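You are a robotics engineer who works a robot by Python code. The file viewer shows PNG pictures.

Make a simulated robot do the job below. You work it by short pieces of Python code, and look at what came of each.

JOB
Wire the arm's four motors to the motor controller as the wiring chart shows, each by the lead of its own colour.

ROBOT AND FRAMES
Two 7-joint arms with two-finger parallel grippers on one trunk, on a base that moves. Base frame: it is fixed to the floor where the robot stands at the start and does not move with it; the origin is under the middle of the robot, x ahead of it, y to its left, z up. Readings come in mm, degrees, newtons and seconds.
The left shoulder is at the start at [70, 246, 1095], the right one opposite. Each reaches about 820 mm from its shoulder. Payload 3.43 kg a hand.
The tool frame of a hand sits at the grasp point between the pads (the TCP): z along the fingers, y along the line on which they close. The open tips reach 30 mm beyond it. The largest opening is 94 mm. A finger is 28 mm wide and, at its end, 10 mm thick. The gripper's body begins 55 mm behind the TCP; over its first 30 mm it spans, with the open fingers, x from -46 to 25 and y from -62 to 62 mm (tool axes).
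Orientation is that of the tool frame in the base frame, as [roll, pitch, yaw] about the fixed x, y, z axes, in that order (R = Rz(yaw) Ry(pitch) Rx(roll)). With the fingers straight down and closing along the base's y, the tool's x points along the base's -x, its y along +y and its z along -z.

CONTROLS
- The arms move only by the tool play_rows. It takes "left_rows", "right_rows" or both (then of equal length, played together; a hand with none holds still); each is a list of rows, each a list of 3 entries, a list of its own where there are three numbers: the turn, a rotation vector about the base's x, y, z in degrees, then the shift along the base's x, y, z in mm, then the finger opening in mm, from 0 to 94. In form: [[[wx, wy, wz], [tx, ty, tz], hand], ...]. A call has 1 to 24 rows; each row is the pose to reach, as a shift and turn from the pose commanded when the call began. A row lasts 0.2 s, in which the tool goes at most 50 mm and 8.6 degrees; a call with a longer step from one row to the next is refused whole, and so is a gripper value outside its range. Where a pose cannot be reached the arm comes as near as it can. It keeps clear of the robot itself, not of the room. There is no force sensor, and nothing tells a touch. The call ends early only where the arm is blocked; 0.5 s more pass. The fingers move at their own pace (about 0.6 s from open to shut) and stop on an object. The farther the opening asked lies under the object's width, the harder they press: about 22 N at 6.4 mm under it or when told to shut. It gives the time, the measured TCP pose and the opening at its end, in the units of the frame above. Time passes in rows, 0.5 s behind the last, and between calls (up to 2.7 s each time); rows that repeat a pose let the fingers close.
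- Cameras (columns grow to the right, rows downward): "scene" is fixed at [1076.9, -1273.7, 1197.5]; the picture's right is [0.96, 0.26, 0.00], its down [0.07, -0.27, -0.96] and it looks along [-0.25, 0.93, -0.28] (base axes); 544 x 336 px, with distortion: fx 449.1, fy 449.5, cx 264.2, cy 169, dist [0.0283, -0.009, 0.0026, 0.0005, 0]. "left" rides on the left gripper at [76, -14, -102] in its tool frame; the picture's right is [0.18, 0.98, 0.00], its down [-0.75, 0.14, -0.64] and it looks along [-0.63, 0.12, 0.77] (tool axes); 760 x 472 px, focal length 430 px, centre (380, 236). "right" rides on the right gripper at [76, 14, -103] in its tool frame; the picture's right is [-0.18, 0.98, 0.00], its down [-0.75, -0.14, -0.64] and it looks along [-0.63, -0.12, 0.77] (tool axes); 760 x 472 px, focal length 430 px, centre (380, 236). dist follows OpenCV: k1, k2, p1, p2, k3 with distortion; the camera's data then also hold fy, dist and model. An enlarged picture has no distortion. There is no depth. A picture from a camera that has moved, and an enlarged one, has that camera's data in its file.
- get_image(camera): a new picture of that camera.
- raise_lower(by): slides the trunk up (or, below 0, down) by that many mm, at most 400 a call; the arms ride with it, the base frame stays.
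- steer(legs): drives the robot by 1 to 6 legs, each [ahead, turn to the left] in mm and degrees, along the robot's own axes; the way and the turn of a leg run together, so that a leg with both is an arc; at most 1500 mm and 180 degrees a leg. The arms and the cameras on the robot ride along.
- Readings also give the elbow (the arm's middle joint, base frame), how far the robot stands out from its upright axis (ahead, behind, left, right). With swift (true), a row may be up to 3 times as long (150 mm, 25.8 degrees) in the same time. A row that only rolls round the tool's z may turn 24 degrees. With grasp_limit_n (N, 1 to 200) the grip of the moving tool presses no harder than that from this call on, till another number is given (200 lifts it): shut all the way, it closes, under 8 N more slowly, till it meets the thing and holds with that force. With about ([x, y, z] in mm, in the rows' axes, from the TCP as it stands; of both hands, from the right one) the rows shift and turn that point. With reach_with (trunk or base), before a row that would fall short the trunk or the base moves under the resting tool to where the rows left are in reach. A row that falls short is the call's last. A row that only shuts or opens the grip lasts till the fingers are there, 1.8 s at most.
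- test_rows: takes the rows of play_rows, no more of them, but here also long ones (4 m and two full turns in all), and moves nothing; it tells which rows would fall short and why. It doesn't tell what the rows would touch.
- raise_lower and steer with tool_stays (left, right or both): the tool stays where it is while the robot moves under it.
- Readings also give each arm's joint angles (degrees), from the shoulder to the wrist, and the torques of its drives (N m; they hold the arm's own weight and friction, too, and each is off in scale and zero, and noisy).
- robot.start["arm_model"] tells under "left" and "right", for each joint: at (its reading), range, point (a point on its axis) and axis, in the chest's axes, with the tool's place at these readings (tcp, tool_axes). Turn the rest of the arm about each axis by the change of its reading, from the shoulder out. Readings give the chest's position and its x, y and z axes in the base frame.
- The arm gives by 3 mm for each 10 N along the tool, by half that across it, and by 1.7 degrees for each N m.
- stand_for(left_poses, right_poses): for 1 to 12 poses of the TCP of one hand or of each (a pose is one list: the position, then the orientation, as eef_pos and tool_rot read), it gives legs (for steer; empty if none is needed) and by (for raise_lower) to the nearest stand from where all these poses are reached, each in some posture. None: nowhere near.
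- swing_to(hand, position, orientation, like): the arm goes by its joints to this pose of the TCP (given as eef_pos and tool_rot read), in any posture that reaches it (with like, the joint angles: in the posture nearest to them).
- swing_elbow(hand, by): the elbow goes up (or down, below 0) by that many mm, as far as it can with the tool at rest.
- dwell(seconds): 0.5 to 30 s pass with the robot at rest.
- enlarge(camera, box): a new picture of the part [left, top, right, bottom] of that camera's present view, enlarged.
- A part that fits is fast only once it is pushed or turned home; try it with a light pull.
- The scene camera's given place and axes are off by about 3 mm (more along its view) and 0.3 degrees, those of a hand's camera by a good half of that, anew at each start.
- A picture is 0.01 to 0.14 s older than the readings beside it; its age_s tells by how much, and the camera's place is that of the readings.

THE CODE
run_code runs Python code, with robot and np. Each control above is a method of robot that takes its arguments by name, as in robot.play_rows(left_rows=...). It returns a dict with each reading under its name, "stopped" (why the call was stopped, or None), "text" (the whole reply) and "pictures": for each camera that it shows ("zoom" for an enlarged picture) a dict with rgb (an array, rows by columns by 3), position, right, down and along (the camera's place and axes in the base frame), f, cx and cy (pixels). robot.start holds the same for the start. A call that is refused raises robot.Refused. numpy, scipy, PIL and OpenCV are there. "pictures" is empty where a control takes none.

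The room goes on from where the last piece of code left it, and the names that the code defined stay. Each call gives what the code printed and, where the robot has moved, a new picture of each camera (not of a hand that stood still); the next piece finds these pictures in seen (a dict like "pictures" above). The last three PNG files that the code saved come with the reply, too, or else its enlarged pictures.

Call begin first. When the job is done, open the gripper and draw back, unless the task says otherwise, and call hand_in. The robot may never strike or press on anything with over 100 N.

Request:
begin()

```text
The code runs in /workdir/runs/start0.
time: 0.0
left_eef_pos: [585.6, 171.6, 1087.0]
left_tool_rot: [-179.9, 0.0, -179.9]
left_grip_width: 93.8
left_joint angles: [145.1, 0.7, 14.2, 67.7, 19.2, -93.7, 41.3]
left_joint torques: [17.65, 1.54, 1.36, -6.26, -0.07, 0.0, -0.02]
left_elbow: [259.1, 246.0, 1315.2]
right_eef_pos: [380.9, -187.6, 1051.1]
right_tool_rot: [179.9, 0.1, -179.9]
right_grip_width: 93.9
right_joint angles: [166.4, 39.9, 34.5, 123.9, -16.9, -87.3, 73.9]
right_joint torques: [10.13, -3.6, 6.28, -4.52, 0.11, -0.08, 0.03]
right_elbow: [147.3, -419.2, 1314.0]
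trunk travel left (down, up): [-675.0, 165.0]
robot x, y, heading: [0.9, -2.9, 0.0]
stands out: [645.0, 272.0, 309.0, 496.0]
chest position: [0.6, -0.5, 1095.1]
chest axes: [[1.0, 0.0, -0.0001], [0.0, 1.0, 0.0001], [0.0001, -0.0001, 1.0]]
at 0 s; pictures: scene, right, left
```

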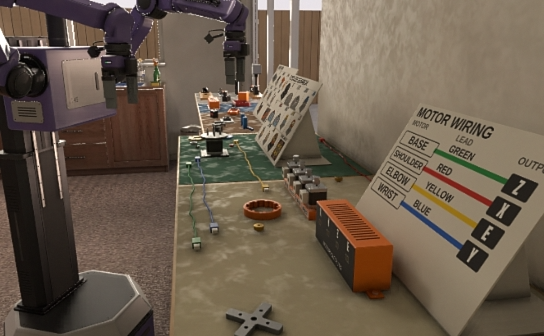

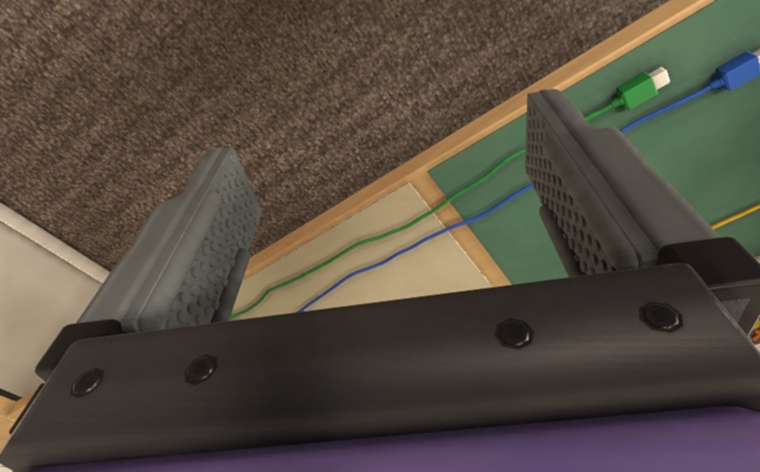

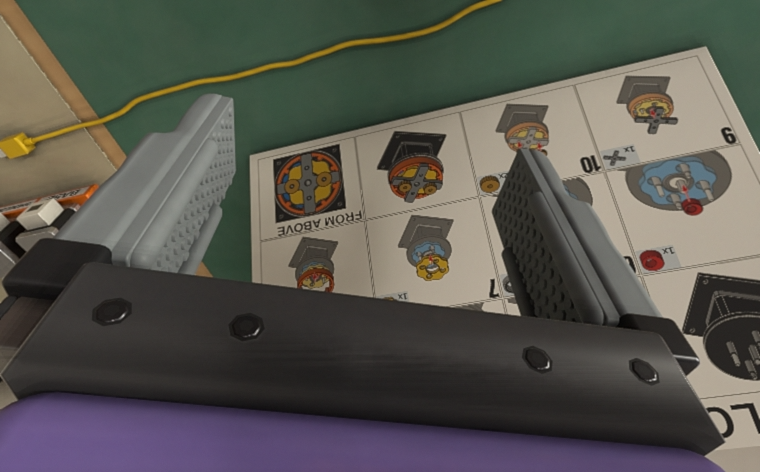

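```python
print(robot.start.keys())
print(robot.start['arm_model'])
from PIL import Image
def save(p,name):
    Image.fromarray(p['rgb']).save(name)
r=robot.enlarge(camera='scene',box=[350,90,544,320]); save(r['pictures']['zoom'],'a.png')
r=robot.enlarge(camera='scene',box=[260,140,410,310]); save(r['pictures']['zoom'],'b.png')
r=robot.enlarge(camera='scene',box=[165,110,300,260]); save(r['pictures']['zoom'],'c.png')
print({k:v for k,v in r['pictures']['zoom'].items() if k!='rgb'}, r['pictures']['zoom']['rgb'].shape)
for c in robot.start['pictures']:
    print(c,{k:v for k,v in robot.start['pictures'][c].items() if k!='rgb'})
```

```text
dict_keys(['stopped', 'text', 'time', 'left_eef_pos', 'left_tool_rot', 'left_grip_width', 'left_joint angles', 'left_joint torques', 'left_elbow', 'right_eef_pos', 'right_tool_rot', 'right_grip_width', 'right_joint angles', 'right_joint torques', 'right_elbow', 'trunk travel left (down, up)', 'robot x, y, heading', 'stands out', 'chest position', 'chest axes', 'pictures', 'arm_model'])
{'left': {'at': [145.06, 0.75, 14.22, 67.72, 19.23, -93.71, 41.25], 'range': [[-66.0, 170.0], [-23.0, 147.0], [-147.0, 147.0], [2.0, 144.0], [-164.0, 164.0], [-164.0, 164.0], [-172.0, 172.0]], 'point': [[69.9, 177.1, 0.1], [69.9, 246.3, 0.1], [119.6, 247.5, 71.3], [259.3, 242.9, 221.0], [368.1, 222.2, 228.3], [585.2, 171.6, 182.7], [585.2, 171.6, 127.7]], 'axis': [[0.0, -1.0, 0.0001], [-0.8198, 0.0, 0.5726], [-0.5726, -0.0131, -0.8197], [0.1941, 0.9693, -0.1511], [-0.9541, 0.2223, 0.2005], [-0.5709, -0.6513, 0.4999], [-0.0011, 0.0006, 1.0]], 'slides': [False, False, False, False, False, False, False], 'tcp': [585.4, 171.5, -7.3], 'tool_axes': [[-1.0, -0.0009, -0.0011], [-0.0009, 1.0, -0.0006], [0.0011, -0.0006, -1.0]]}, 'right': {'at': [166.38, 39.94, 34.49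, 123.88, -16.95, -87.35, 73.94], 'range': [[-66.0, 170.0], [-23.0, 147.0], [-147.0, 147.0], [2.0, 144.0], [-164.0, 164.0], [-164.0, 164.0], [-172.0, 172.0]], 'point': [[69.9, -177.0, 0.1], [69.9, -246.2, 0.1], [85.5, -302.0, 64.8], [148.4, -419.2, 220.6], [235.5, -350.9, 211.3], [380.0, -187.6, 146.9], [380.1, -187.5, 91.9]], 'axis': [[0.0, -1.0, 0.0001], [0.9719, 0.0, -0.2354], [0.1805, -0.6419, 0.7452], [-0.4259, 0.632, 0.6475], [0.6354, 0.7184, -0.2832], [0.8332, -0.2376, -0.4994], [0.0013, 0.0012, -1.0]], 'slides': [False, False, False, False, False, False, False], 'tcp': [380.3, -187.3, -43.1], 'tool_axes': [[-1.0, -0.0016, -0.0013], [-0.0016, 1.0, 0.0012], [0.0013, 0.0012, -1.0]]}}
{'position': array([ 1076.9, -1273.7,  1197.5]), 'right': array([0.9645, 0.264 , 0.    ]), 'down': array([ 0.0726, -0.2654, -0.9614]), 'along': array([-0.2538,  0.9273, -0.2751]), 'f': 998.7, 'cx': 342.3, 'cy': 131.1, 'age_s': 0.018} (333, 544, 3)
scene {'position': array([ 1076.9, -1273.7,  1197.5]), 'right': array([0.9645, 0.264 , 0.    ]), 'down': array([ 0.0726, -0.2654, -0.9614]), 'along': array([-0.2538,  0.9273, -0.2751]), 'f': 449.1, 'cx': 264.2, 'cy': 169.0, 'fy': 449.5, 'dist': array([ 0.0283, -0.009 ,  0.0026,  0.0005,  0.    ]), 'model': 'radial', 'age_s': 0.018}
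right {'position': array([ 304.5, -173.3, 1152.7]), 'right': array([0.1823, 0.9832, 0.0016]), 'down': array([ 0.7538, -0.1408,  0.6419]), 'along': array([ 0.6313, -0.1159, -0.7668]), 'f': 429.9, 'cx': 380.0, 'cy': 236.0, 'age_s': 0.034}
left {'position': array([ 508.4,  157.6, 1190.9]), 'right': array([-1.841e-01,  9.829e-01, -9.000e-04]), 'down': array([0.7527, 0.1415, 0.6429]), 'along': array([ 0.632 ,  0.1176, -0.7659]), 'f': 429.9, 'cx': 380.0, 'cy': 236.0, 'age_s': 0.03}
at 0 s; pictures: a.png, b.png, c.png
```

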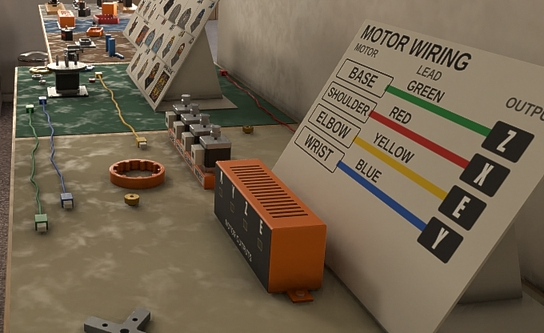

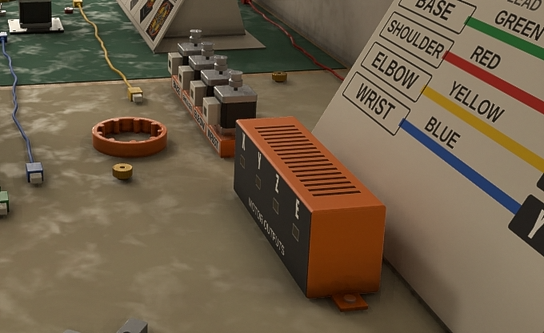

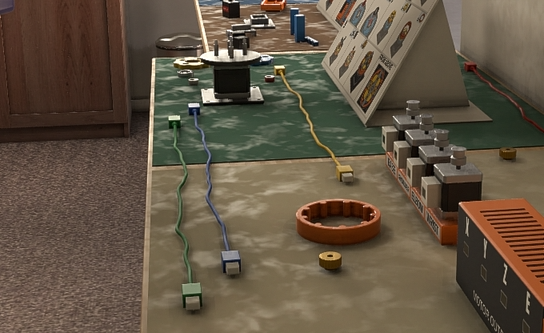

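```python
import cv2
from scipy.spatial.transform import Rotation as Rot
np.set_printoptions(precision=1,suppress=True,linewidth=160)
def ray(p,u,v):
    if 'dist' in p and p.get('dist') is not None:
        K=np.array([[p['f'],0,p['cx']],[0,p.get('fy',p['f']),p['cy']],[0,0,1]])
        x,y=cv2.undistortPoints(np.array([[[u,v]]],float),K,np.array(p['dist'],float))[0,0]
    else:
        x,y=(u-p['cx'])/p['f'],(v-p['cy'])/p['f']
    d=np.array(p['along'])+x*np.array(p['right'])+y*np.array(p['down'])
    return np.array(p['position'],float),d/np.linalg.norm(d)
def onz(p,u,v,z):
    o,d=ray(p,u,v); return o+d*(z-o[2])/d[2]
def tri(*obs):
    A=np.zeros((3,3));b=np.zeros(3);rs=[]
    for p,u,v in obs:
        o,d=ray(p,u,v);M=np.eye(3)-np.outer(d,d);A+=M;b+=M@o;rs.append((o,M))
    X=np.linalg.solve(A,b)
    return X,np.array([np.linalg.norm(M@(X-o)) for o,M in rs])
def proj(p,X):
    q=np.array(X,float)-np.array(p['position']); z=q@np.array(p['along'])
    x=q@np.array(p['right'])/z; y=q@np.array(p['down'])/z
    if p.get('dist') is not None:
        k1,k2,p1,p2,k3=p['dist']; r2=x*x+y*y; s=1+k1*r2+k2*r2*r2
        x,y=x*s+2*p1*x*y+p2*(r2+2*x*x), y*s+p1*(r2+2*y*y)+2*p2*x*y
    return np.array([p['cx']+p['f']*x,p['cy']+p.get('fy',p['f'])*y])
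S=robot.start['pictures']
print('green',tri((S['right'],640,90),(S['scene'],189,164)))
print('blue',tri((S['right'],738,70),(S['scene'],198,158)))
print('yellow',tri((S['left'],16,146),(S['scene'],265,186)))
for z in [800]:
    for n,uv in dict(edge_near=(172,335),edge_mid=(177,184),edge_far=(180,136),green2=(196,243),blue2=(214,227),yel2=(237,142),ring=(263,212),ctrlA=(354,291),ctrlB=(317,243),ctrlC=(390,289),motorsA=(311,221),motorsB=(284,180),red=(327,140),cross=(254,321)).items():
        print(n,onz(S['scene'],*uv,z))
```

```text
green (array([473.2,   9.3, 813.7]), array([1.5, 1.5]))
blue (array([471.7,  82.6, 814. ]), array([3., 3.]))
yellow (array([ 771.5, -152. ,  816.5]), array([0.7, 0.7]))
edge_near [ 808.3 -782.   800. ]
edge_mid [ 509.3 -151.   800. ]
edge_far [221.7 470.9 800. ]
green2 [ 720.6 -499.   800. ]
blue2 [ 726.  -413.1  800. ]
yel2 [497.8 422.3 800. ]
ring [ 806.7 -297.5  800. ]
ctrlA [1045.4 -598.3  800. ]
ctrlB [ 958.7 -433.9  800. ]
ctrlC [1102.4 -575.8  800. ]
motorsA [ 927.6 -322.3  800. ]
motorsB [798.  -32.5 800. ]
red [846.1 557.3 800. ]
cross [ 910.  -720.9  800. ]
at 0 s; pictures: none, as the robot has not moved
```

```python
ST=dict(robot.start)
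def upd(r):
    for k,v in r.items():
        if k not in('pictures','text'): ST[k]=v
    if r.get('stopped'): print('STOPPED:',r['stopped'])
    return r
def Rof(rpy): return Rot.from_euler('xyz',rpy,degrees=True)
def pose(h): return np.array(ST[h+'_eef_pos'],float),Rof(ST[h+'_tool_rot'])
GRIP={'left':94,'right':94}
def mkrows(dp,dR,g,step=40,astep=7.5,nmin=1):
    rv=dR.as_rotvec(degrees=True)
    n=max(nmin,int(np.ceil(np.linalg.norm(dp)/step)),int(np.ceil(np.linalg.norm(rv)/astep)))
    return [[list(map(float,rv*(i+1)/n)),list(map(float,np.array(dp)*(i+1)/n)),g] for i in range(n)]
def rel(h,dp=(0,0,0),rv=(0,0,0),g=None,step=40,astep=7.5,hold=0,**kw):
    if g is not None: GRIP[h]=g
    dp=np.array(dp,float);rv=np.array(rv,float)
    n=max(1,int(np.ceil(np.linalg.norm(dp)/step)),int(np.ceil(np.linalg.norm(rv)/astep)))
    k=int(np.ceil(n/(24-hold)))
    for j in range(k):
        rows=mkrows(dp/k,Rot.from_rotvec(rv/k,degrees=True),GRIP[h],step,astep)
        rows+= [rows[-1]]*hold
        r=upd(robot.play_rows(**{h+'_rows':rows},**kw))
        if r.get('stopped'): break
    return r
def goto(h,p=None,R=None,**kw):
    p0,R0=pose(h)
    p=p0 if p is None else np.array(p,float); R=R0 if R is None else R
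    r=rel(h,p-p0,(R*R0.inv()).as_rotvec(degrees=True),**kw)
    p1,R1=pose(h)
    e=np.linalg.norm(p1-p); ea=np.degrees((R*R1.inv()).magnitude())
    if e>3 or ea>1.5: print('goto err',p1-p,round(ea,1), r['text'][:300])
    return r
def test(h,p,R):
    p0,R0=pose(h)
    rows=mkrows(np.array(p)-p0,R*R0.inv(),GRIP[h],step=80,astep=12)
    return robot.test_rows(**{h+'_rows':rows})['text']
def pic(c): return robot.get_image(camera=c)['pictures'][c]
def zoom(c,box): return robot.enlarge(camera=c,box=box)['pictures']['zoom']
r=upd(robot.raise_lower(by=160))
print(r['text'])
```

```text
time: 2.6
left_eef_pos: [585.9, 170.7, 1246.5]
left_tool_rot: [-179.9, 0.0, -179.9]
left_grip_width: 93.8
left_joint angles: [145.0, 0.7, 14.3, 67.3, 19.5, -94.3, 41.5]
left_joint torques: [18.04, 1.61, 1.44, -6.6, 0.0, -0.11, 0.02]
left_elbow: [261.6, 244.9, 1473.5]
right_eef_pos: [380.3, -187.3, 1211.8]
right_tool_rot: [179.9, 0.0, -179.9]
right_grip_width: 93.9
right_joint angles: [166.5, 39.9, 34.6, 123.7, -16.6, -87.7, 74.0]
right_joint torques: [9.75, -4.28, 6.84, -4.63, 0.19, -0.14, -0.01]
right_elbow: [148.8, -416.5, 1472.0]
trunk travel left (down, up): [-835.0, 5.0]
robot x, y, heading: [0.9, -2.9, 0.0]
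stands out: [646.0, 272.0, 309.0, 496.0]
chest position: [0.8, -0.4, 1252.5]
chest axes: [[1.0, 0.0, -0.0003], [0.0, 1.0, 0.0001], [0.0003, -0.0001, 1.0]]
at 3 s; pictures: scene, right, left
```

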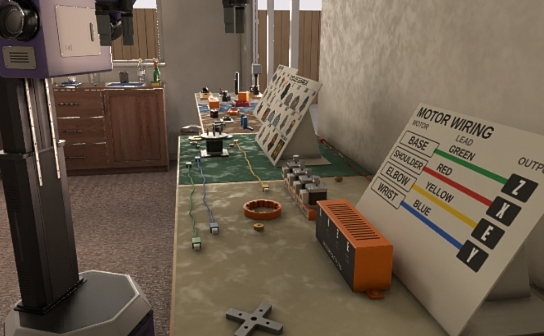

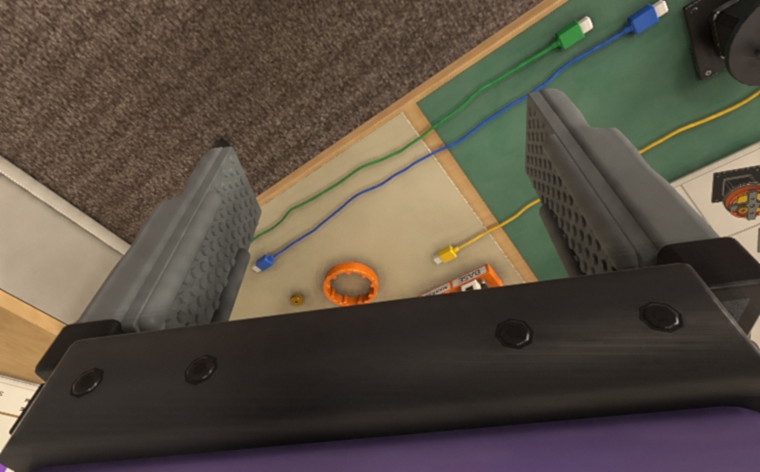

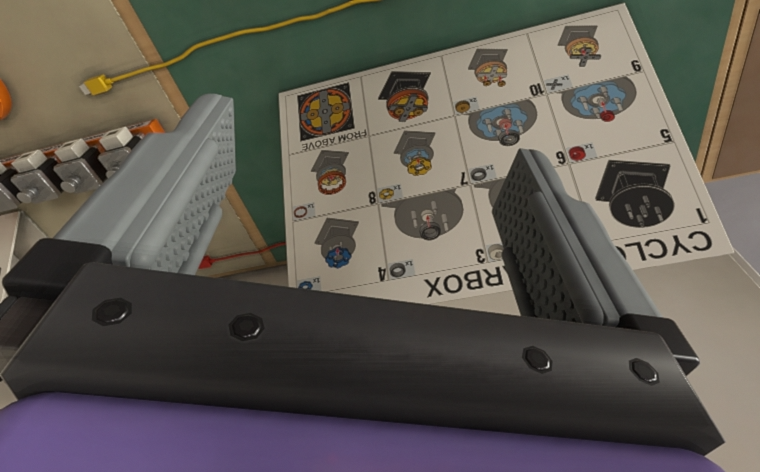

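```python
R0=Rof([180,0,180])
def RT(yaw,tilt=0,roll=0):
    return Rot.from_euler('z',yaw,degrees=True)*Rot.from_euler('x',roll,degrees=True)*Rot.from_euler('y',-tilt,degrees=True)*R0
P1=dict(seen)
print(test('left',[700,150,1300],RT(25,10)))
print(test('right',[560,-330,1200],RT(0,15)))
goto('left',[700,150,1300],RT(25,10))
goto('right',[560,-330,1200],RT(0,15))
```

```text
left hand would fall short: row 3 (row 3: the arm is stretched; short by 32.0 mm and 6.0 degrees; no clear posture reaches the last pose from here; it does with the base 100.0 mm ahead and 0.0 to the left; it does with the tool turned by [13.0, -27.0, 0.0] degrees about the base axes; with reach_with the robot looks for a place from which the rows are in reach)
every row is in reach
goto err [-28.6   5.1 -13.4] 6.4 time: 4.0
left_eef_pos: [671.4, 155.1, 1286.6]
left_tool_rot: [179.5, 7.5, -161.0]
left_grip_width: 93.8
left_joint angles: [117.2, -8.3, 9.7, 11.7, 33.1, -122.4, 70.8]
left_joint torques: [20.71, 1.0, -0.4, -6.22, -0.04, -0.04, -0.02]
left_elbow: [336.8, 200.7, 1358.9]
left hand out of reach, appro
at 6 s; pictures: scene, right, left
```

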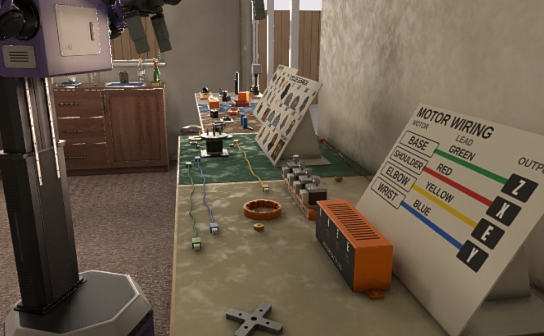

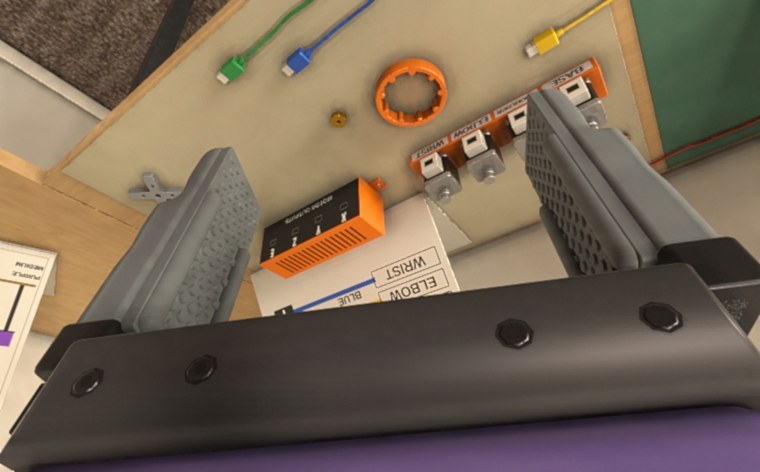

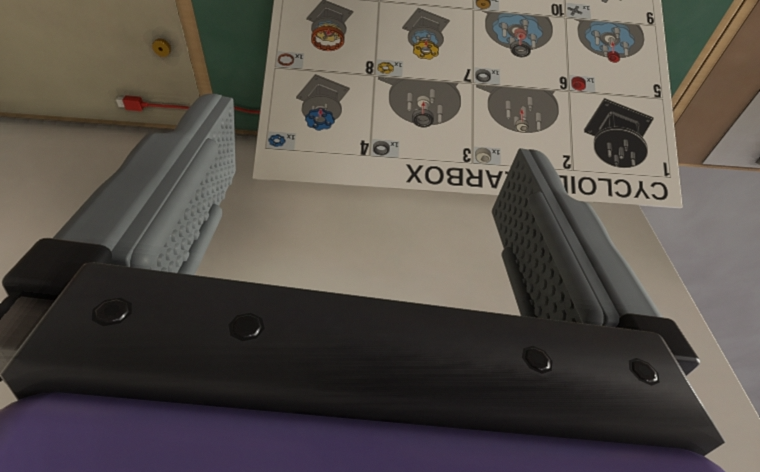

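```python
P2=dict(seen)
ZB=807
e=[onz(P1['right'],256,198,ZB),onz(P1['right'],545,0,ZB),onz(S['scene'],172,335,ZB),onz(S['scene'],180,136,ZB),onz(P2['right'],47,173,ZB),onz(P2['right'],228,0,ZB)]
for x in e: print(x)
e=np.array(e)[:,:2]; c=e.mean(0); w,V=np.linalg.eigh(np.cov(e.T)); n=V[:,0]*np.sign(V[0,0]); print(n.round(4).tolist(),np.degrees(np.arctan2(n[1],n[0])),e@n)
z=zoom('right',[400,30,640,220]); save(z,'a.png')
z=zoom('right',[230,150,430,300]); save(z,'b.png')
z=zoom('right',[200,20,340,110]); save(z,'c.png')
```

```text
[ 620.1 -411.4  807. ]
[435.6 -19.7 807. ]
[ 813.  -790.7  807. ]
[236.8 440.1 807. ]
[ 837.1 -869.3  807. ]
[ 656.6 -493.   807. ]
[0.9068, 0.4216] 24.93487791250791 [388.8 386.7 403.9 400.2 392.6 387.6]
at 6 s; pictures: a.png, b.png, c.png
```

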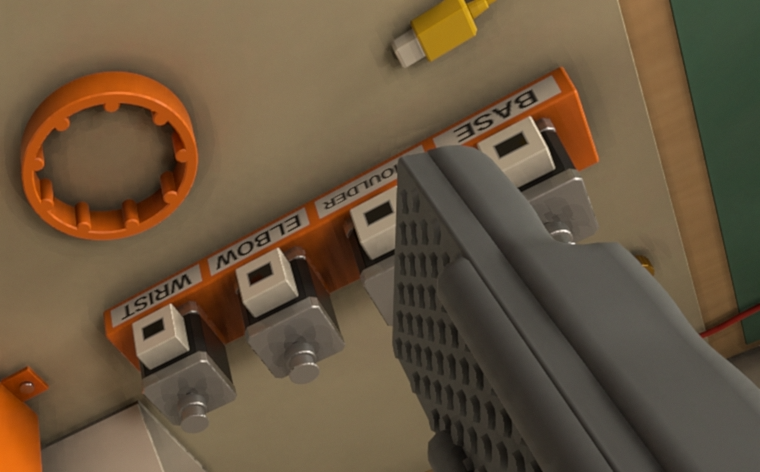

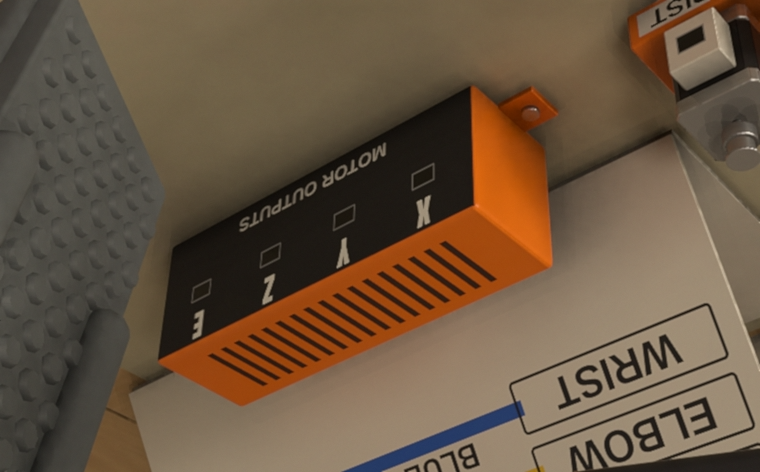

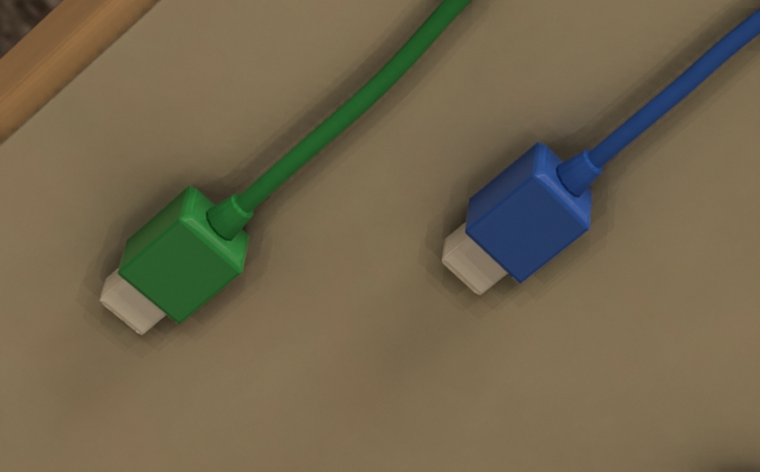

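```python
TH=25.0
U=np.array([np.cos(np.radians(TH)),np.sin(np.radians(TH)),0]);Vv=np.array([-U[1],U[0],0]);Z=np.array([0,0,1.])
MB=np.array([U,Vv,Z])
def toB(p): return MB@np.array(p,float)
def frB(b): return MB.T@np.array(b,float)
pr=P2['right']
print('green R',toB(onz(pr,233,68,814)),'blue R',toB(onz(pr,299,61,814)),'yellow R',toB(onz(pr,545,41,814)))
print('green L',toB(onz(P1['right'],571,36,814)),'blue L',toB(onz(P1['right'],644,19,814)),'yellow L',toB(onz(S['scene'],237,142,814)))
print('red R',toB(onz(P2['left'],133,103,814)),'red L',toB(onz(S['scene'],327,140,814)))
print('ring',toB(onz(pr,411,92,815)),'small',toB(onz(pr,339,119,812)),'small2',toB(onz(P2['left'],161,47,812)),'cross',toB(onz(pr,155,192,812)))
print('wall',toB(onz(P2['left'],100,120,807)),toB(onz(pr,700,160,807)))
print('chart gear bottom',toB(onz(P1['left'],280,93,807)),toB(onz(P1['left'],625,4,807)))
X,e=tri((P1['left'],735,252),(P2['left'],682,207)); print('chart gear top L',toB(X),e)
X,e=tri((S['scene'],320,84),(P2['left'],254,179)); print('chart gear top R',toB(X),e)
print('motor rail',toB(onz(pr,411,158,807)),toB(onz(pr,594,57,807)))
print('ctrl',toB(onz(pr,358,178,807)),toB(onz(pr,264,229,807)))
X,e=tri((S['scene'],317,203),(pr,359,216)); print('ctrl top corner',toB(X),e)
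print('wiring chart bottom',toB(onz(pr,423,192,807)))
sc=zoom('scene',[305,195,395,295]); save(sc,'a.png')
sc2=zoom('scene',[275,145,345,225]); save(sc2,'b.png')
sc3=zoom('scene',[290,110,380,200]); save(sc3,'c.png')
```

```text
green R [ 439.5 -779.1  814. ] blue R [ 479.4 -710.8  814. ] yellow R [ 631.2 -466.4  814. ]
green L [ 434.1 -193.4  814. ] blue L [ 462.8 -124.   814. ] yellow L [622.9 109.6 814. ]
red R [ 948.  -495.7  814. ] red L [982.5  85.6 814. ]
ring [ 595.2 -627.6  815. ] small [ 574.7 -729.   812. ] small2 [ 860.5 -430.2  812. ] cross [  509.6 -1051.5   812. ]
wall [ 987.1 -561.5  807. ] [ 989.2 -328.2  807. ]
chart gear bottom [ 705.4 -249.8  807. ] [706.4 169.7 807. ]
chart gear top L [ 863.8  175.7 1058.4] [0.9 0.9]
chart gear top R [ 848.5 -249.8 1070.9] [4.6 4.6]
motor rail [ 700.9 -692.4  807. ] [ 694.  -423.7  807. ]
ctrl [ 686.3 -782.6  807. ] [ 687.6 -998.9  807. ]
ctrl top corner [ 687.6 -783.7  881.5] [0.6 0.6]
wiring chart bottom [ 780.  -717.9  807. ]
at 6 s; pictures: a.png, b.png, c.png
```

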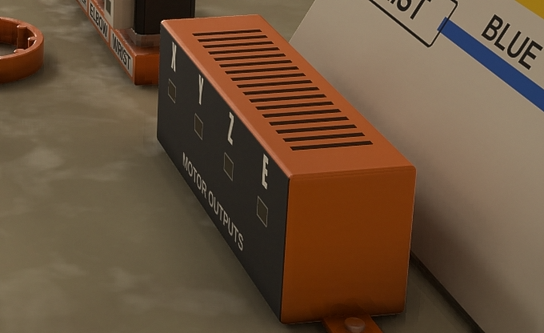

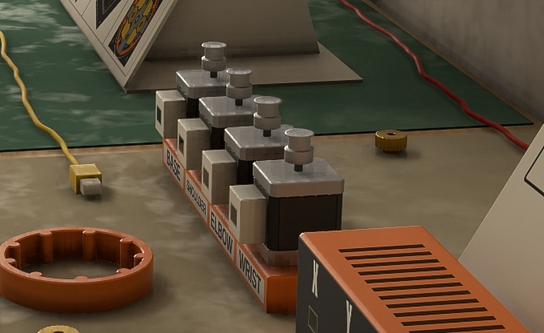

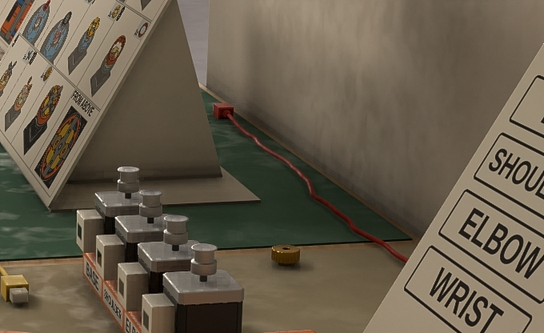

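```python
print('skirting',toB(onz(pr,0,30,0)),toB(onz(pr,110,115,0)),'leg',toB(onz(pr,180,10,0)),toB(onz(pr,140,80,0)))
print('bench corner',toB(onz(pr,47,173,807)),toB(onz(pr,0,150,807)))
def safe_goto(h,p,R,**kw):
    t=test(h,p,R)
    if 'every row is in reach' not in t:
        print('NOT MOVED:',t); return None
    return goto(h,p,R,**kw)
safe_goto('left',[430,200,1230],RT(10,0))
safe_goto('right',[330,-330,1200],RT(-50,-5))
```

```text
skirting [  227.6 -1741.9     0. ] [  577.8 -1793.7     0. ] leg [  502.5 -1273.2     0. ] [  562.  -1578.5     0. ]
bench corner [  391.3 -1141.6   807. ] [  332.  -1142.5   807. ]
at 10 s; pictures: scene, right, left
```

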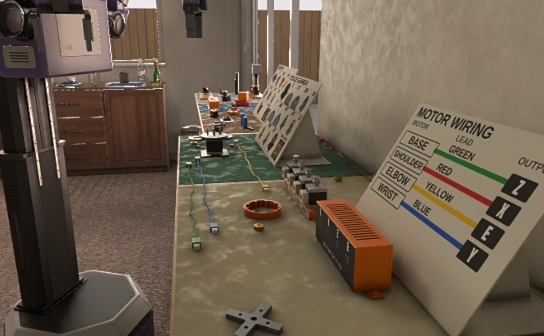

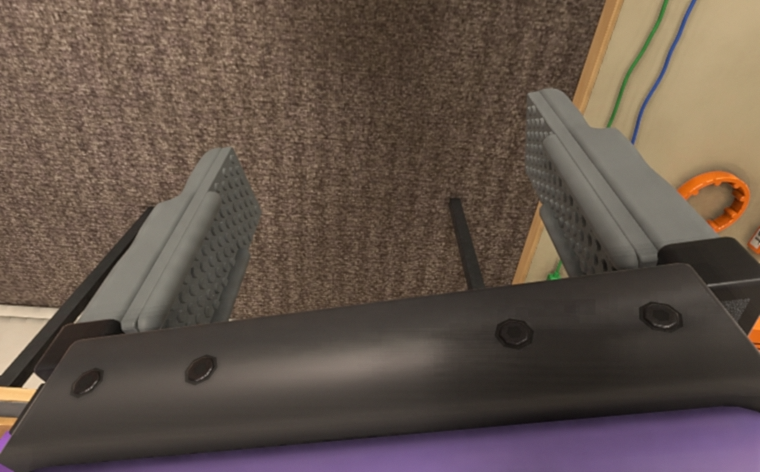

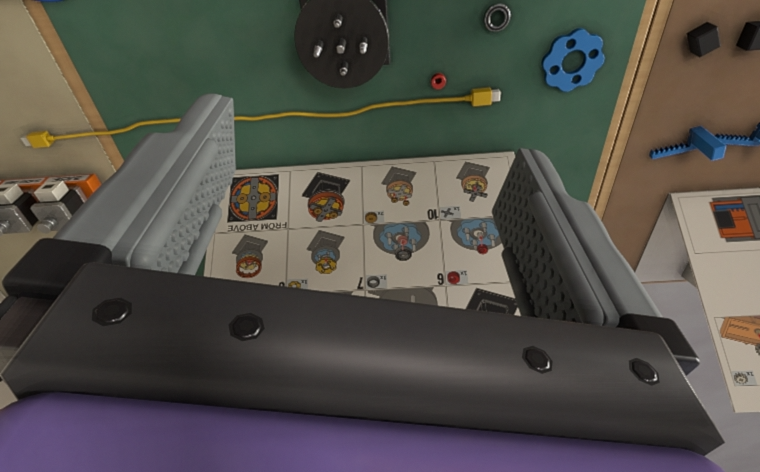

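```python
P3=dict(seen)
print('legs',toB(onz(P3['right'],455,200,0)),toB(onz(P3['right'],150,210,0)))
pl=P3['left']
for n,uv in dict(yelL=(482,96),yelR=(40,140),redpart=(438,81),bearing=(497,17),bluedisc=(573,61)).items(): print(n,toB(onz(pl,*uv,813)))
safe_goto('right',[380,-380,1200],RT(-55,30))
```

```text
legs [  461.9 -1108.4     0. ] [ -618.4 -1241.6     0. ]
yelL [620.2 116.6 813. ]
yelR [ 636.8 -467.8  813. ]
redpart [597.2  61.8 813. ]
bearing [530.6 126.3 813. ]
bluedisc [585.4 220.6 813. ]
at 12 s; pictures: scene, right
```

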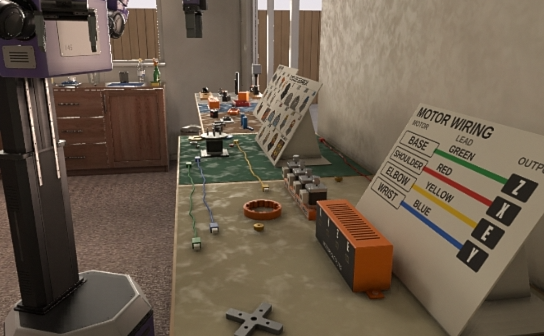

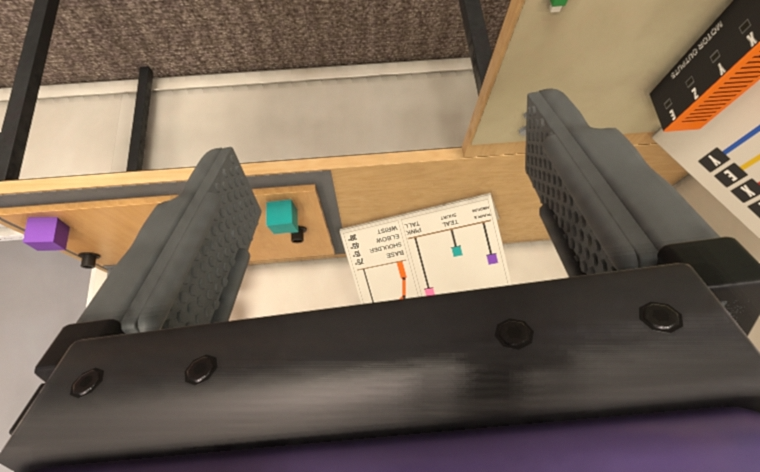

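```python
safe_goto('right',[400,-220,1220],RT(0,0))
tgt=frB([50,-580,0]); x,y,hd=ST['robot x, y, heading']
a=np.degrees(np.arctan2(tgt[1]-y,tgt[0]-x)); d=np.hypot(tgt[0]-x,tgt[1]-y)
print(a,d)
r=upd(robot.steer(legs=[[0,float(a-hd)],[float(d),0],[0,float(TH-a)]]))
print(r['text']); print(toB(list(ST['robot x, y, heading'][:2])+[0]))
```

```text
-60.00692654268676 579.1892425919382
time: 24.5
left_eef_pos: [597.6, -139.0, 1232.0]
left_tool_rot: [-179.9, 0.3, -145.2]
left_grip_width: 93.8
left_joint angles: [169.5, 24.0, 22.7, 111.8, -4.4, -82.4, 64.4]
left_joint torques: [10.47, -2.96, 5.03, -5.77, 0.04, 0.16, -0.02]
left_elbow: [276.0, -122.9, 1510.9]
right_eef_pos: [743.6, -534.5, 1219.0]
right_tool_rot: [179.6, -0.1, -155.1]
right_grip_width: 93.9
right_joint angles: [141.0, 58.8, 61.7, 120.0, -23.1, -113.2, 92.5]
right_joint torques: [11.71, -5.08, 8.7, -2.73, 0.03, -0.08, 0.0]
right_elbow: [664.1, -861.4, 1376.6]
trunk travel left (down, up): [-833.0, 7.0]
robot x, y, heading: [290.8, -502.2, 24.9]
stands out: [491.0, 272.0, 426.0, 555.0]
chest position: [289.4, -502.3, 1252.2]
chest axes: [[0.908, 0.4191, 0.0], [-0.4191, 0.908, -0.0003], [-0.0001, 0.0003, 1.0]]
[  51.3 -578.     0. ]
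at 24 s; pictures: scene, right, left
```

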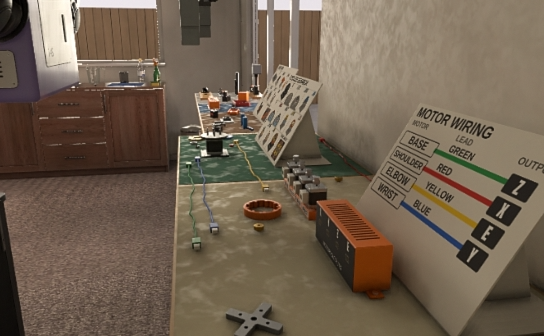

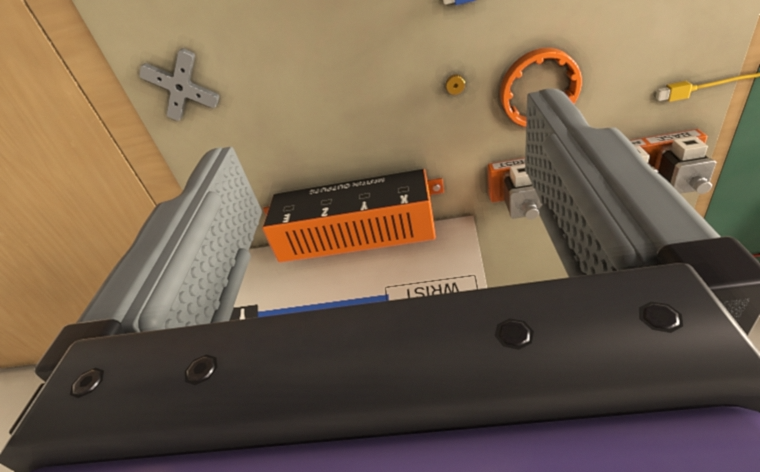

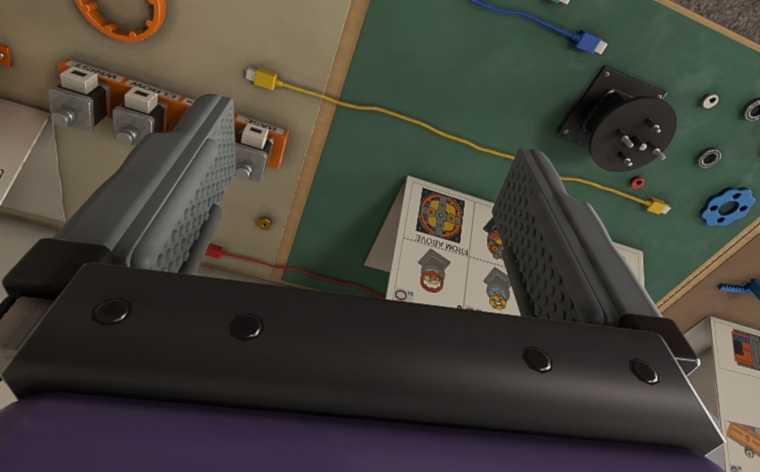

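```python
P4=dict(seen)
def RB(yaw=0,tilt=0,roll=0): return RT(TH+yaw,tilt,roll)
def gB(h,b,yaw=0,tilt=0,roll=0,**kw): return safe_goto(h,frB(b),RB(yaw,tilt,roll),**kw)
def pB(h):
    p,R=pose(h); e=(Rot.from_euler('z',-TH,degrees=True)*R*R0.inv()).as_euler('yxz',degrees=True)
    return toB(p),np.array([e[2],-e[0],e[1]])
gB('right',[520,-880,1100],0,35)
gB('left',[720,-470,1130],0,25)
print(pB('right'),pB('left'))
```

```text
goto err [-2.3 -0.9  2.3] 0.3 time: 28.0
left_eef_pos: [848.9, -122.6, 1132.3]
left_tool_rot: [179.9, 24.7, -155.0]
left_grip_width: 93.8
left_joint angles: [131.0, 3.0, 27.5, 72.6, -28.2, -51.2, 51.9]
left_joint torques: [19.88, 1.39, 3.37, -5.59, -0.24, 0.31, -0.02]
left_elbow: [463.4, -149.9, 1422.2]
right_eef_pos: [843.9, -5
(array([ 519.9, -881.9, 1101. ]), array([ 0.3, 34.8, -0.2])) (array([ 717.6, -469.9, 1132.3]), array([ 0. , 24.7,  0.1]))
at 28 s; pictures: scene, right, left
```

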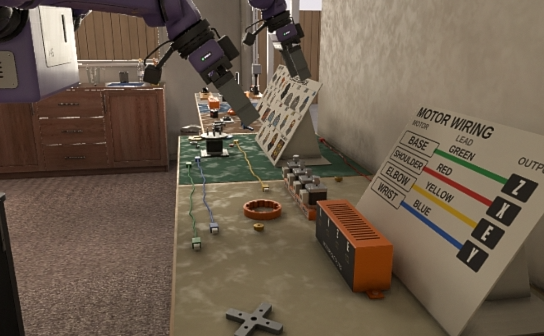

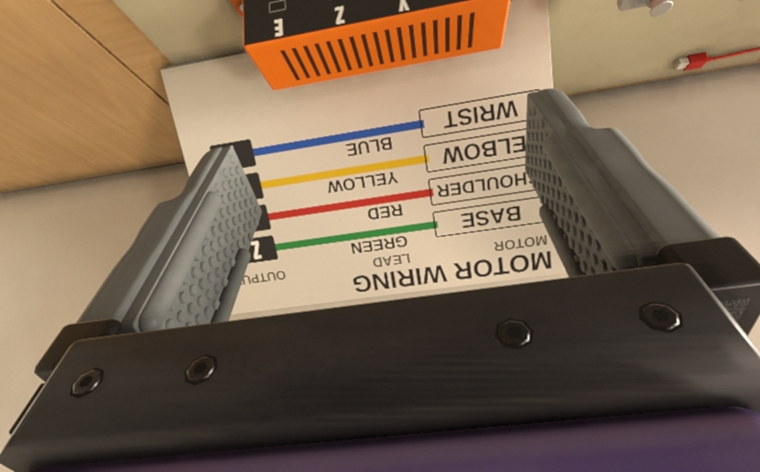

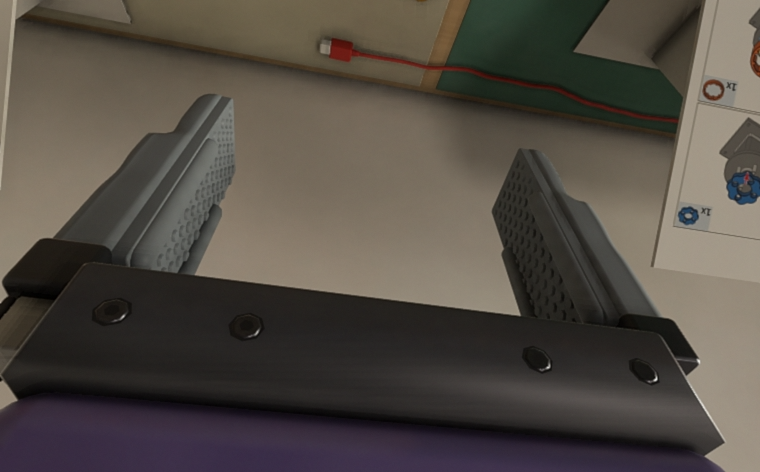

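```python
P5=dict(seen)
zr=zoom('left',[290,10,410,85]); save(zr,'a.png')
X,e=tri((P5['left'],342,49),(P5['right'],697,60)); print('red',toB(X),e)
for uv in [(100,40),(330,73),(430,92),(650,131)]: print('wall',toB(onz(P5['left'],*uv,807)))
for uv in [(440,69),(560,91),(660,118)]: print('red cable',toB(onz(P5['left'],*uv,809)))
for uv in [(573,51),(660,67)]: print('stand',toB(onz(P5['left'],*uv,807)))
zc=zoom('scene',[360,95,544,290]); save(zc,'b.png')
gB('left',[600,-500,960],0,10)
gB('right',[600,-890,930],0,10)
print(pB('right'),pB('left'))
```

```text
red [ 944.5 -494.8  811. ] [2.9 2.9]
wall [1004.2 -768.1  807. ]
wall [ 989.4 -507.   807. ]
wall [ 989.9 -385.1  807. ]
wall [986.3 -93.1 807. ]
red cable [ 951.1 -384.3  809. ]
red cable [ 949.2 -239.6  809. ]
red cable [ 960.5 -100.7  809. ]
stand [ 896.4 -255.5  807. ]
stand [ 893.9 -155.7  807. ]
(array([ 601.5, -889.6,  929.8]), array([-0.5, 10.1,  0.1])) (array([ 599.6, -497.6,  959.9]), array([ 0.2, 10.3, -0.2]))
at 32 s; pictures: scene, right, left, a.png, b.png
```

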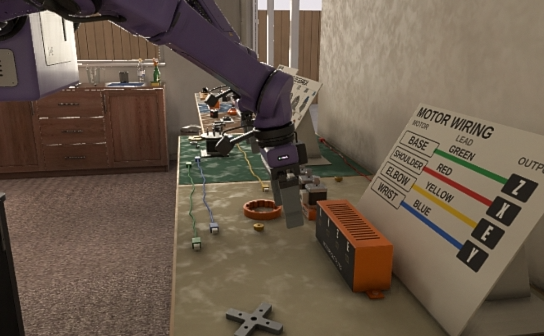

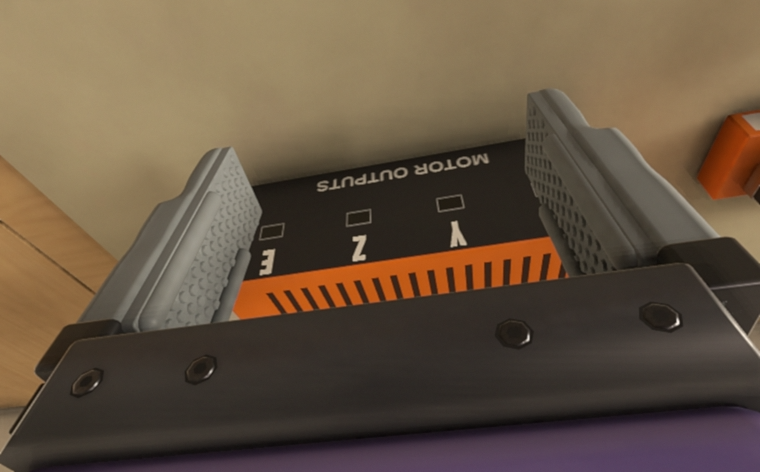

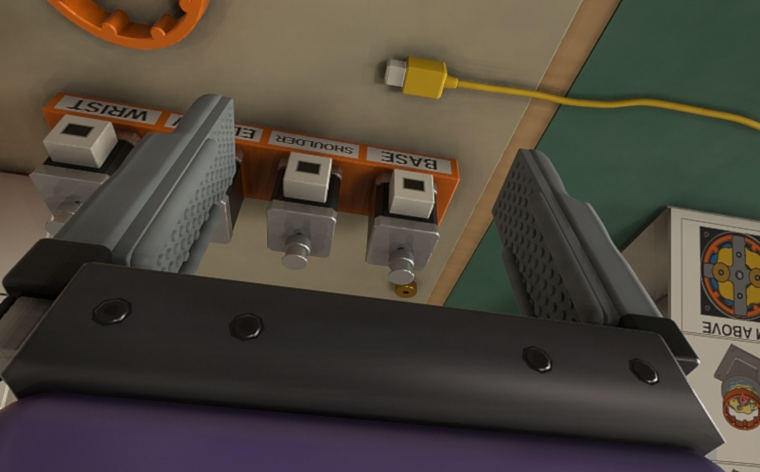

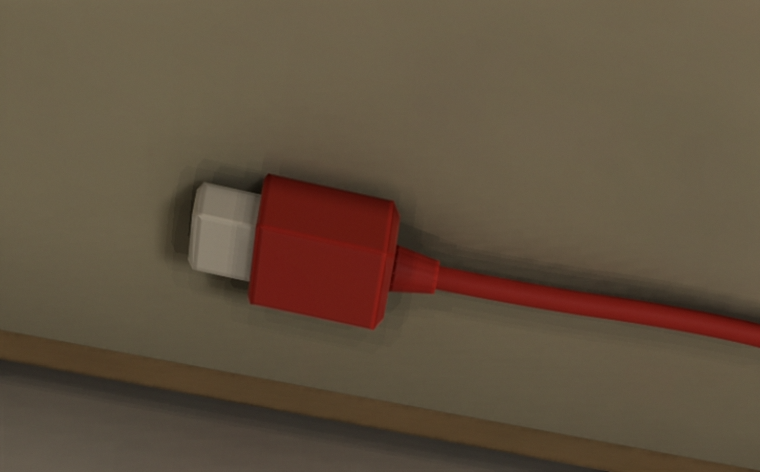

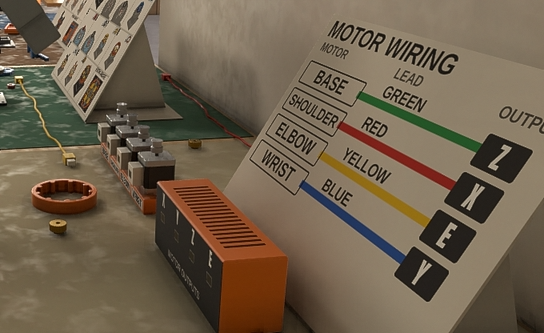

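```python
P6=dict(seen)
def zoomat(c,Xw,half=45,p=None):
    p=p or pic(c); u,v=proj(p,Xw); H,W=p['rgb'].shape[:2]
    hw=half*W/H
    l=int(np.clip(round(u-hw),0,W-2*hw)); t=int(np.clip(round(v-half),0,H-2*half))
    return zoom(c,[l,t,int(l+2*hw),int(t+2*half)])
z1=zoom('right',[340,170,480,257]); save(z1,'a.png')
z2=zoom('left',[275,125,455,237]); save(z2,'b.png')
z3=zoom('left',[365,38,485,113]); save(z3,'c.png')
for z in (z1,z2,z3): print({k:v for k,v in z.items() if k!='rgb'})
```

```text
{'position': array([ 828.7, -578.1, 1017. ]), 'right': array([-0.2,  1. ,  0. ]), 'down': array([0.6, 0.1, 0.8]), 'along': array([ 0.7,  0.2, -0.6]), 'f': 2332.1, 'cx': 217.2, 'cy': 358.1, 'age_s': 0.037}
{'position': array([ 677.1, -249.1, 1048.5]), 'right': array([-0.6,  0.8, -0. ]), 'down': array([0.5, 0.4, 0.8]), 'along': array([ 0.6,  0.4, -0.6]), 'f': 1811.6, 'cx': 443.2, 'cy': 467.8, 'age_s': 0.033}
{'position': array([ 677.1, -249.1, 1048.5]), 'right': array([-0.6,  0.8, -0. ]), 'down': array([0.5, 0.4, 0.8]), 'along': array([ 0.6,  0.4, -0.6]), 'f': 2705.3, 'cx': 96.8, 'cy': 1246.1, 'age_s': 0.033}
at 32 s; pictures: a.png, b.png, c.png
```

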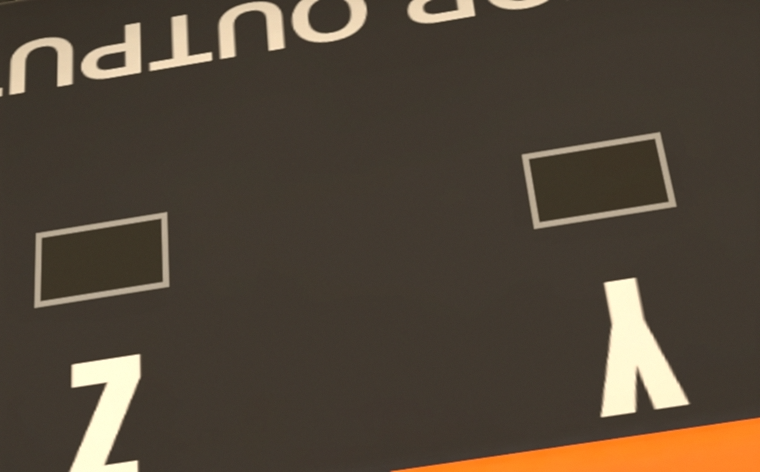

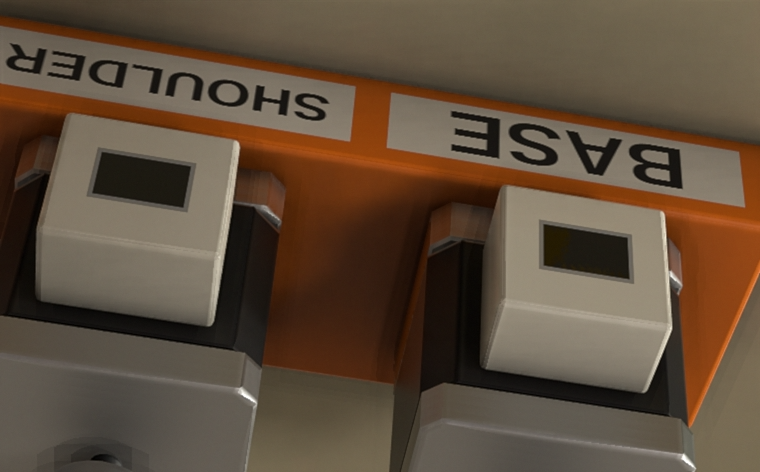

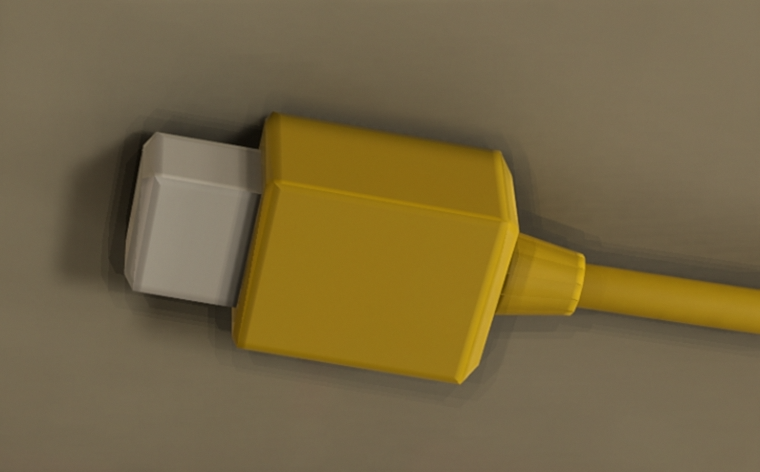

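```python
def rectify(p,c,ax,ay,half=(14,14),s=15):
    # c, ax, ay in world; image col along ax, row along ay
    W=int(2*half[0]*s);H=int(2*half[1]*s)
    xs=(np.arange(W)+.5)/s-half[0]; ys=(np.arange(H)+.5)/s-half[1]
    X=np.array(c)[None,None]+xs[None,:,None]*np.array(ax)+ys[:,None,None]*np.array(ay)
    q=X-np.array(p['position']); zz=q@np.array(p['along'])
    x=q@np.array(p['right'])/zz; y=q@np.array(p['down'])/zz
    if p.get('dist') is not None:
        k1,k2,p1,p2,k3=p['dist']; r2=x*x+y*y; sc=1+k1*r2+k2*r2*r2
        x,y=x*sc+2*p1*x*y+p2*(r2+2*x*x), y*sc+p1*(r2+2*y*y)+2*p2*x*y
    mx=(p['cx']+p['f']*x-0.5).astype(np.float32); my=(p['cy']+p.get('fy',p['f'])*y-0.5).astype(np.float32)
    return cv2.remap(p['rgb'],mx,my,cv2.INTER_CUBIC),xs,ys
from scipy.ndimage import gaussian_filter1d as gf, label as cclabel
def find_socket(p,b,kind,s=15):
    im,xs,ys=rectify(p,frB(b),-Vv,-Z,(14,14),s)
    g=im.astype(float).mean(2)
    # template search
    best=None
    W,H=(12.0,11.0) if kind=='c' else (13.0,10.0)
    T=np.zeros((int((H+4)*s),int((W+4)*s)),np.float32)
    if kind=='c': cv2.rectangle(T,(2*s,2*s),(int((W+2)*s),int((H+2)*s)),1,int(1.0*s)); T=cv2.GaussianBlur(T,(0,0),0.5*s)
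    else: T[:]=1; T[2*s:int((H+2)*s),2*s:int((W+2)*s)]=0
    m=cv2.matchTemplate(g.astype(np.float32),T,cv2.TM_CCOEFF_NORMED); _,sc,_,(x0,y0)=cv2.minMaxLoc(m)
    cx=x0+T.shape[1]//2; cy=y0+T.shape[0]//2
    px=gf(g[cy-2*s:cy+2*s].mean(0),1.5); py=gf(g[:,cx-3*s:cx+3*s].mean(1),1.5)
    def edges(pf,c,h):
        d=np.gradient(pf); out=[]
        for sg in(-1,1):
            a,bb=sorted([int(c+sg*(h-2.2)*s),int(c+sg*(h+2.0)*s)]); a=max(a,1); bb=min(bb,len(pf)-2)
            f=(pf if kind=='c' else sg*d)[a:bb]
            f=np.clip(f-(f.min()+0.4*(f.max()-f.min())),0,None)
            out.append(((np.arange(a,bb)*f).sum()/f.sum()+.5)/s-14)
        return out
    ex=edges(px,cx,W/2); ey=edges(py,cy,H/2)
    c=np.array([b[0],b[1]-np.mean(ex),b[2]-np.mean(ey)])
    vis=im.copy(); cv2.rectangle(vis,(int((ex[0]+14)*s),int((ey[0]+14)*s)),(int((ex[1]+14)*s),int((ey[1]+14)*s)),(255,0,0),1)
    return c,ex[1]-ex[0],ey[1]-ey[0],sc,vis
def onu(p,x,y,u0):
    o,d=ray(p,x,y); o=toB(o); d=toB(d); return o+d*(u0-o[0])/d[0]
for uv in [(272,232),(358,218),(451,203)]: print(onu(P6['right'],*uv,687))
X,e=tri((P6['left'],414,185),(P4['right'],691,142)); print(toB(X),e)
X,e=tri((P6['left'],76,130),(P4['right'],519,168)); print(toB(X),e)
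X,e=tri((P6['right'],358,218),(P4['right'],326,202)); print(toB(X),e)
for uv in [(414,185),(308,168),(76,130)]: print(onu(P6['left'],*uv,690))
```

```text
[ 687.  -969.5  847.8]
[ 687.  -916.8  847.3]
[ 687.  -862.6  846.9]
[ 677.8 -466.7  860.1] [1.2 1.2]
[ 685.8 -662.7  848.5] [3.2 3.2]
[ 689.  -917.6  845.6] [0.3 0.3]
[ 690.  -463.1  848.4]
[ 690.  -530.   848.6]
[ 690.  -663.5  848.4]
at 32 s; pictures: none, as the robot has not moved
```

```python
SK={'X':[688,-809,847],'Y':[688,-863,847],'Z':[688,-917,847],'E':[688,-970,847],
    'BASE':[690,-463,848],'SHOULDER':[690,-530,848],'ELBOW':[690,-597,848],'WRIST':[690,-663.5,848]}
OBS=[]
def observe(h,names,tag=''):
    p=pic(h); vs=[]
    for n in names:
        u,v=proj(p,frB(SK[n]))
        if not(30<u<730 and 20<v<290): continue
        z=zoomat(h,frB(SK[n]),half=42,p=p)
        try: c,w,hh,sc,vis=find_socket(z,SK[n],'c' if len(n)==1 else 'm')
        except Exception as ex: continue
        ok=sc>0.6 and 9<w<15 and 7<hh<13
        print(h,n,c.round(2).tolist(),round(w,2),round(hh,2),round(sc,2),ok)
        if ok: OBS.append(dict(h=h,n=n,cam={k:v for k,v in z.items() if k!='rgb'},uv=proj(z,frB(c)),pose=pose(h),w=w,hh=hh))
        vs.append(cv2.resize(vis,(210,210)))
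    return vs
CN=['X','Y','Z','E'];MN=['BASE','SHOULDER','ELBOW','WRIST']
def sheet(vs,name,cols=6):
    if not vs: return
    while len(vs)%cols: vs=vs+[np.zeros_like(vs[0])]
    Image.fromarray(np.vstack([np.hstack(vs[i:i+cols]) for i in range(0,len(vs),cols)])).save(name)
vs=observe('right',CN)+observe('left',MN)
gB('right',[610,-860,890],0,30); gB('left',[610,-560,895],0,30)
vs+=observe('right',CN)+observe('left',MN)
sheet(vs,'a.png')
```

```text
right X [688.0, -809.81, 844.39] 12.5 9.97 0.2 False
right Y [688.0, -862.88, 845.98] 13.75 10.12 0.55 False
right Z [688.0, -916.47, 846.32] 13.75 10.11 0.55 False
right E [688.0, -970.0, 846.6] 13.75 10.1 0.54 False
left BASE [690.0, -463.15, 848.09] 13.3 9.35 0.93 True
left SHOULDER [690.0, -529.66, 848.2] 13.33 9.37 0.92 True
left ELBOW [690.0, -596.41, 841.74] 11.27 9.69 0.46 False
left WRIST [690.0, -662.69, 848.39] 13.33 9.37 0.93 True
right X [688.0, -812.02, 847.66] 13.72 10.06 0.5 False
right Y [688.0, -865.29, 847.85] 13.71 10.05 0.5 False
right Z [688.0, -918.48, 848.05] 13.7 10.05 0.51 False
right E [688.0, -973.65, 840.7] 13.54 13.48 0.15 False
left BASE [690.0, -466.12, 852.97] 12.82 8.02 0.12 False
left SHOULDER [690.0, -528.84, 847.8] 13.39 9.42 0.92 True
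left ELBOW [690.0, -595.68, 847.79] 13.36 9.41 0.92 True
left WRIST [690.0, -666.49, 854.19] 13.86 9.48 0.32 False
at 35 s; pictures: scene, right, left, a.png
```

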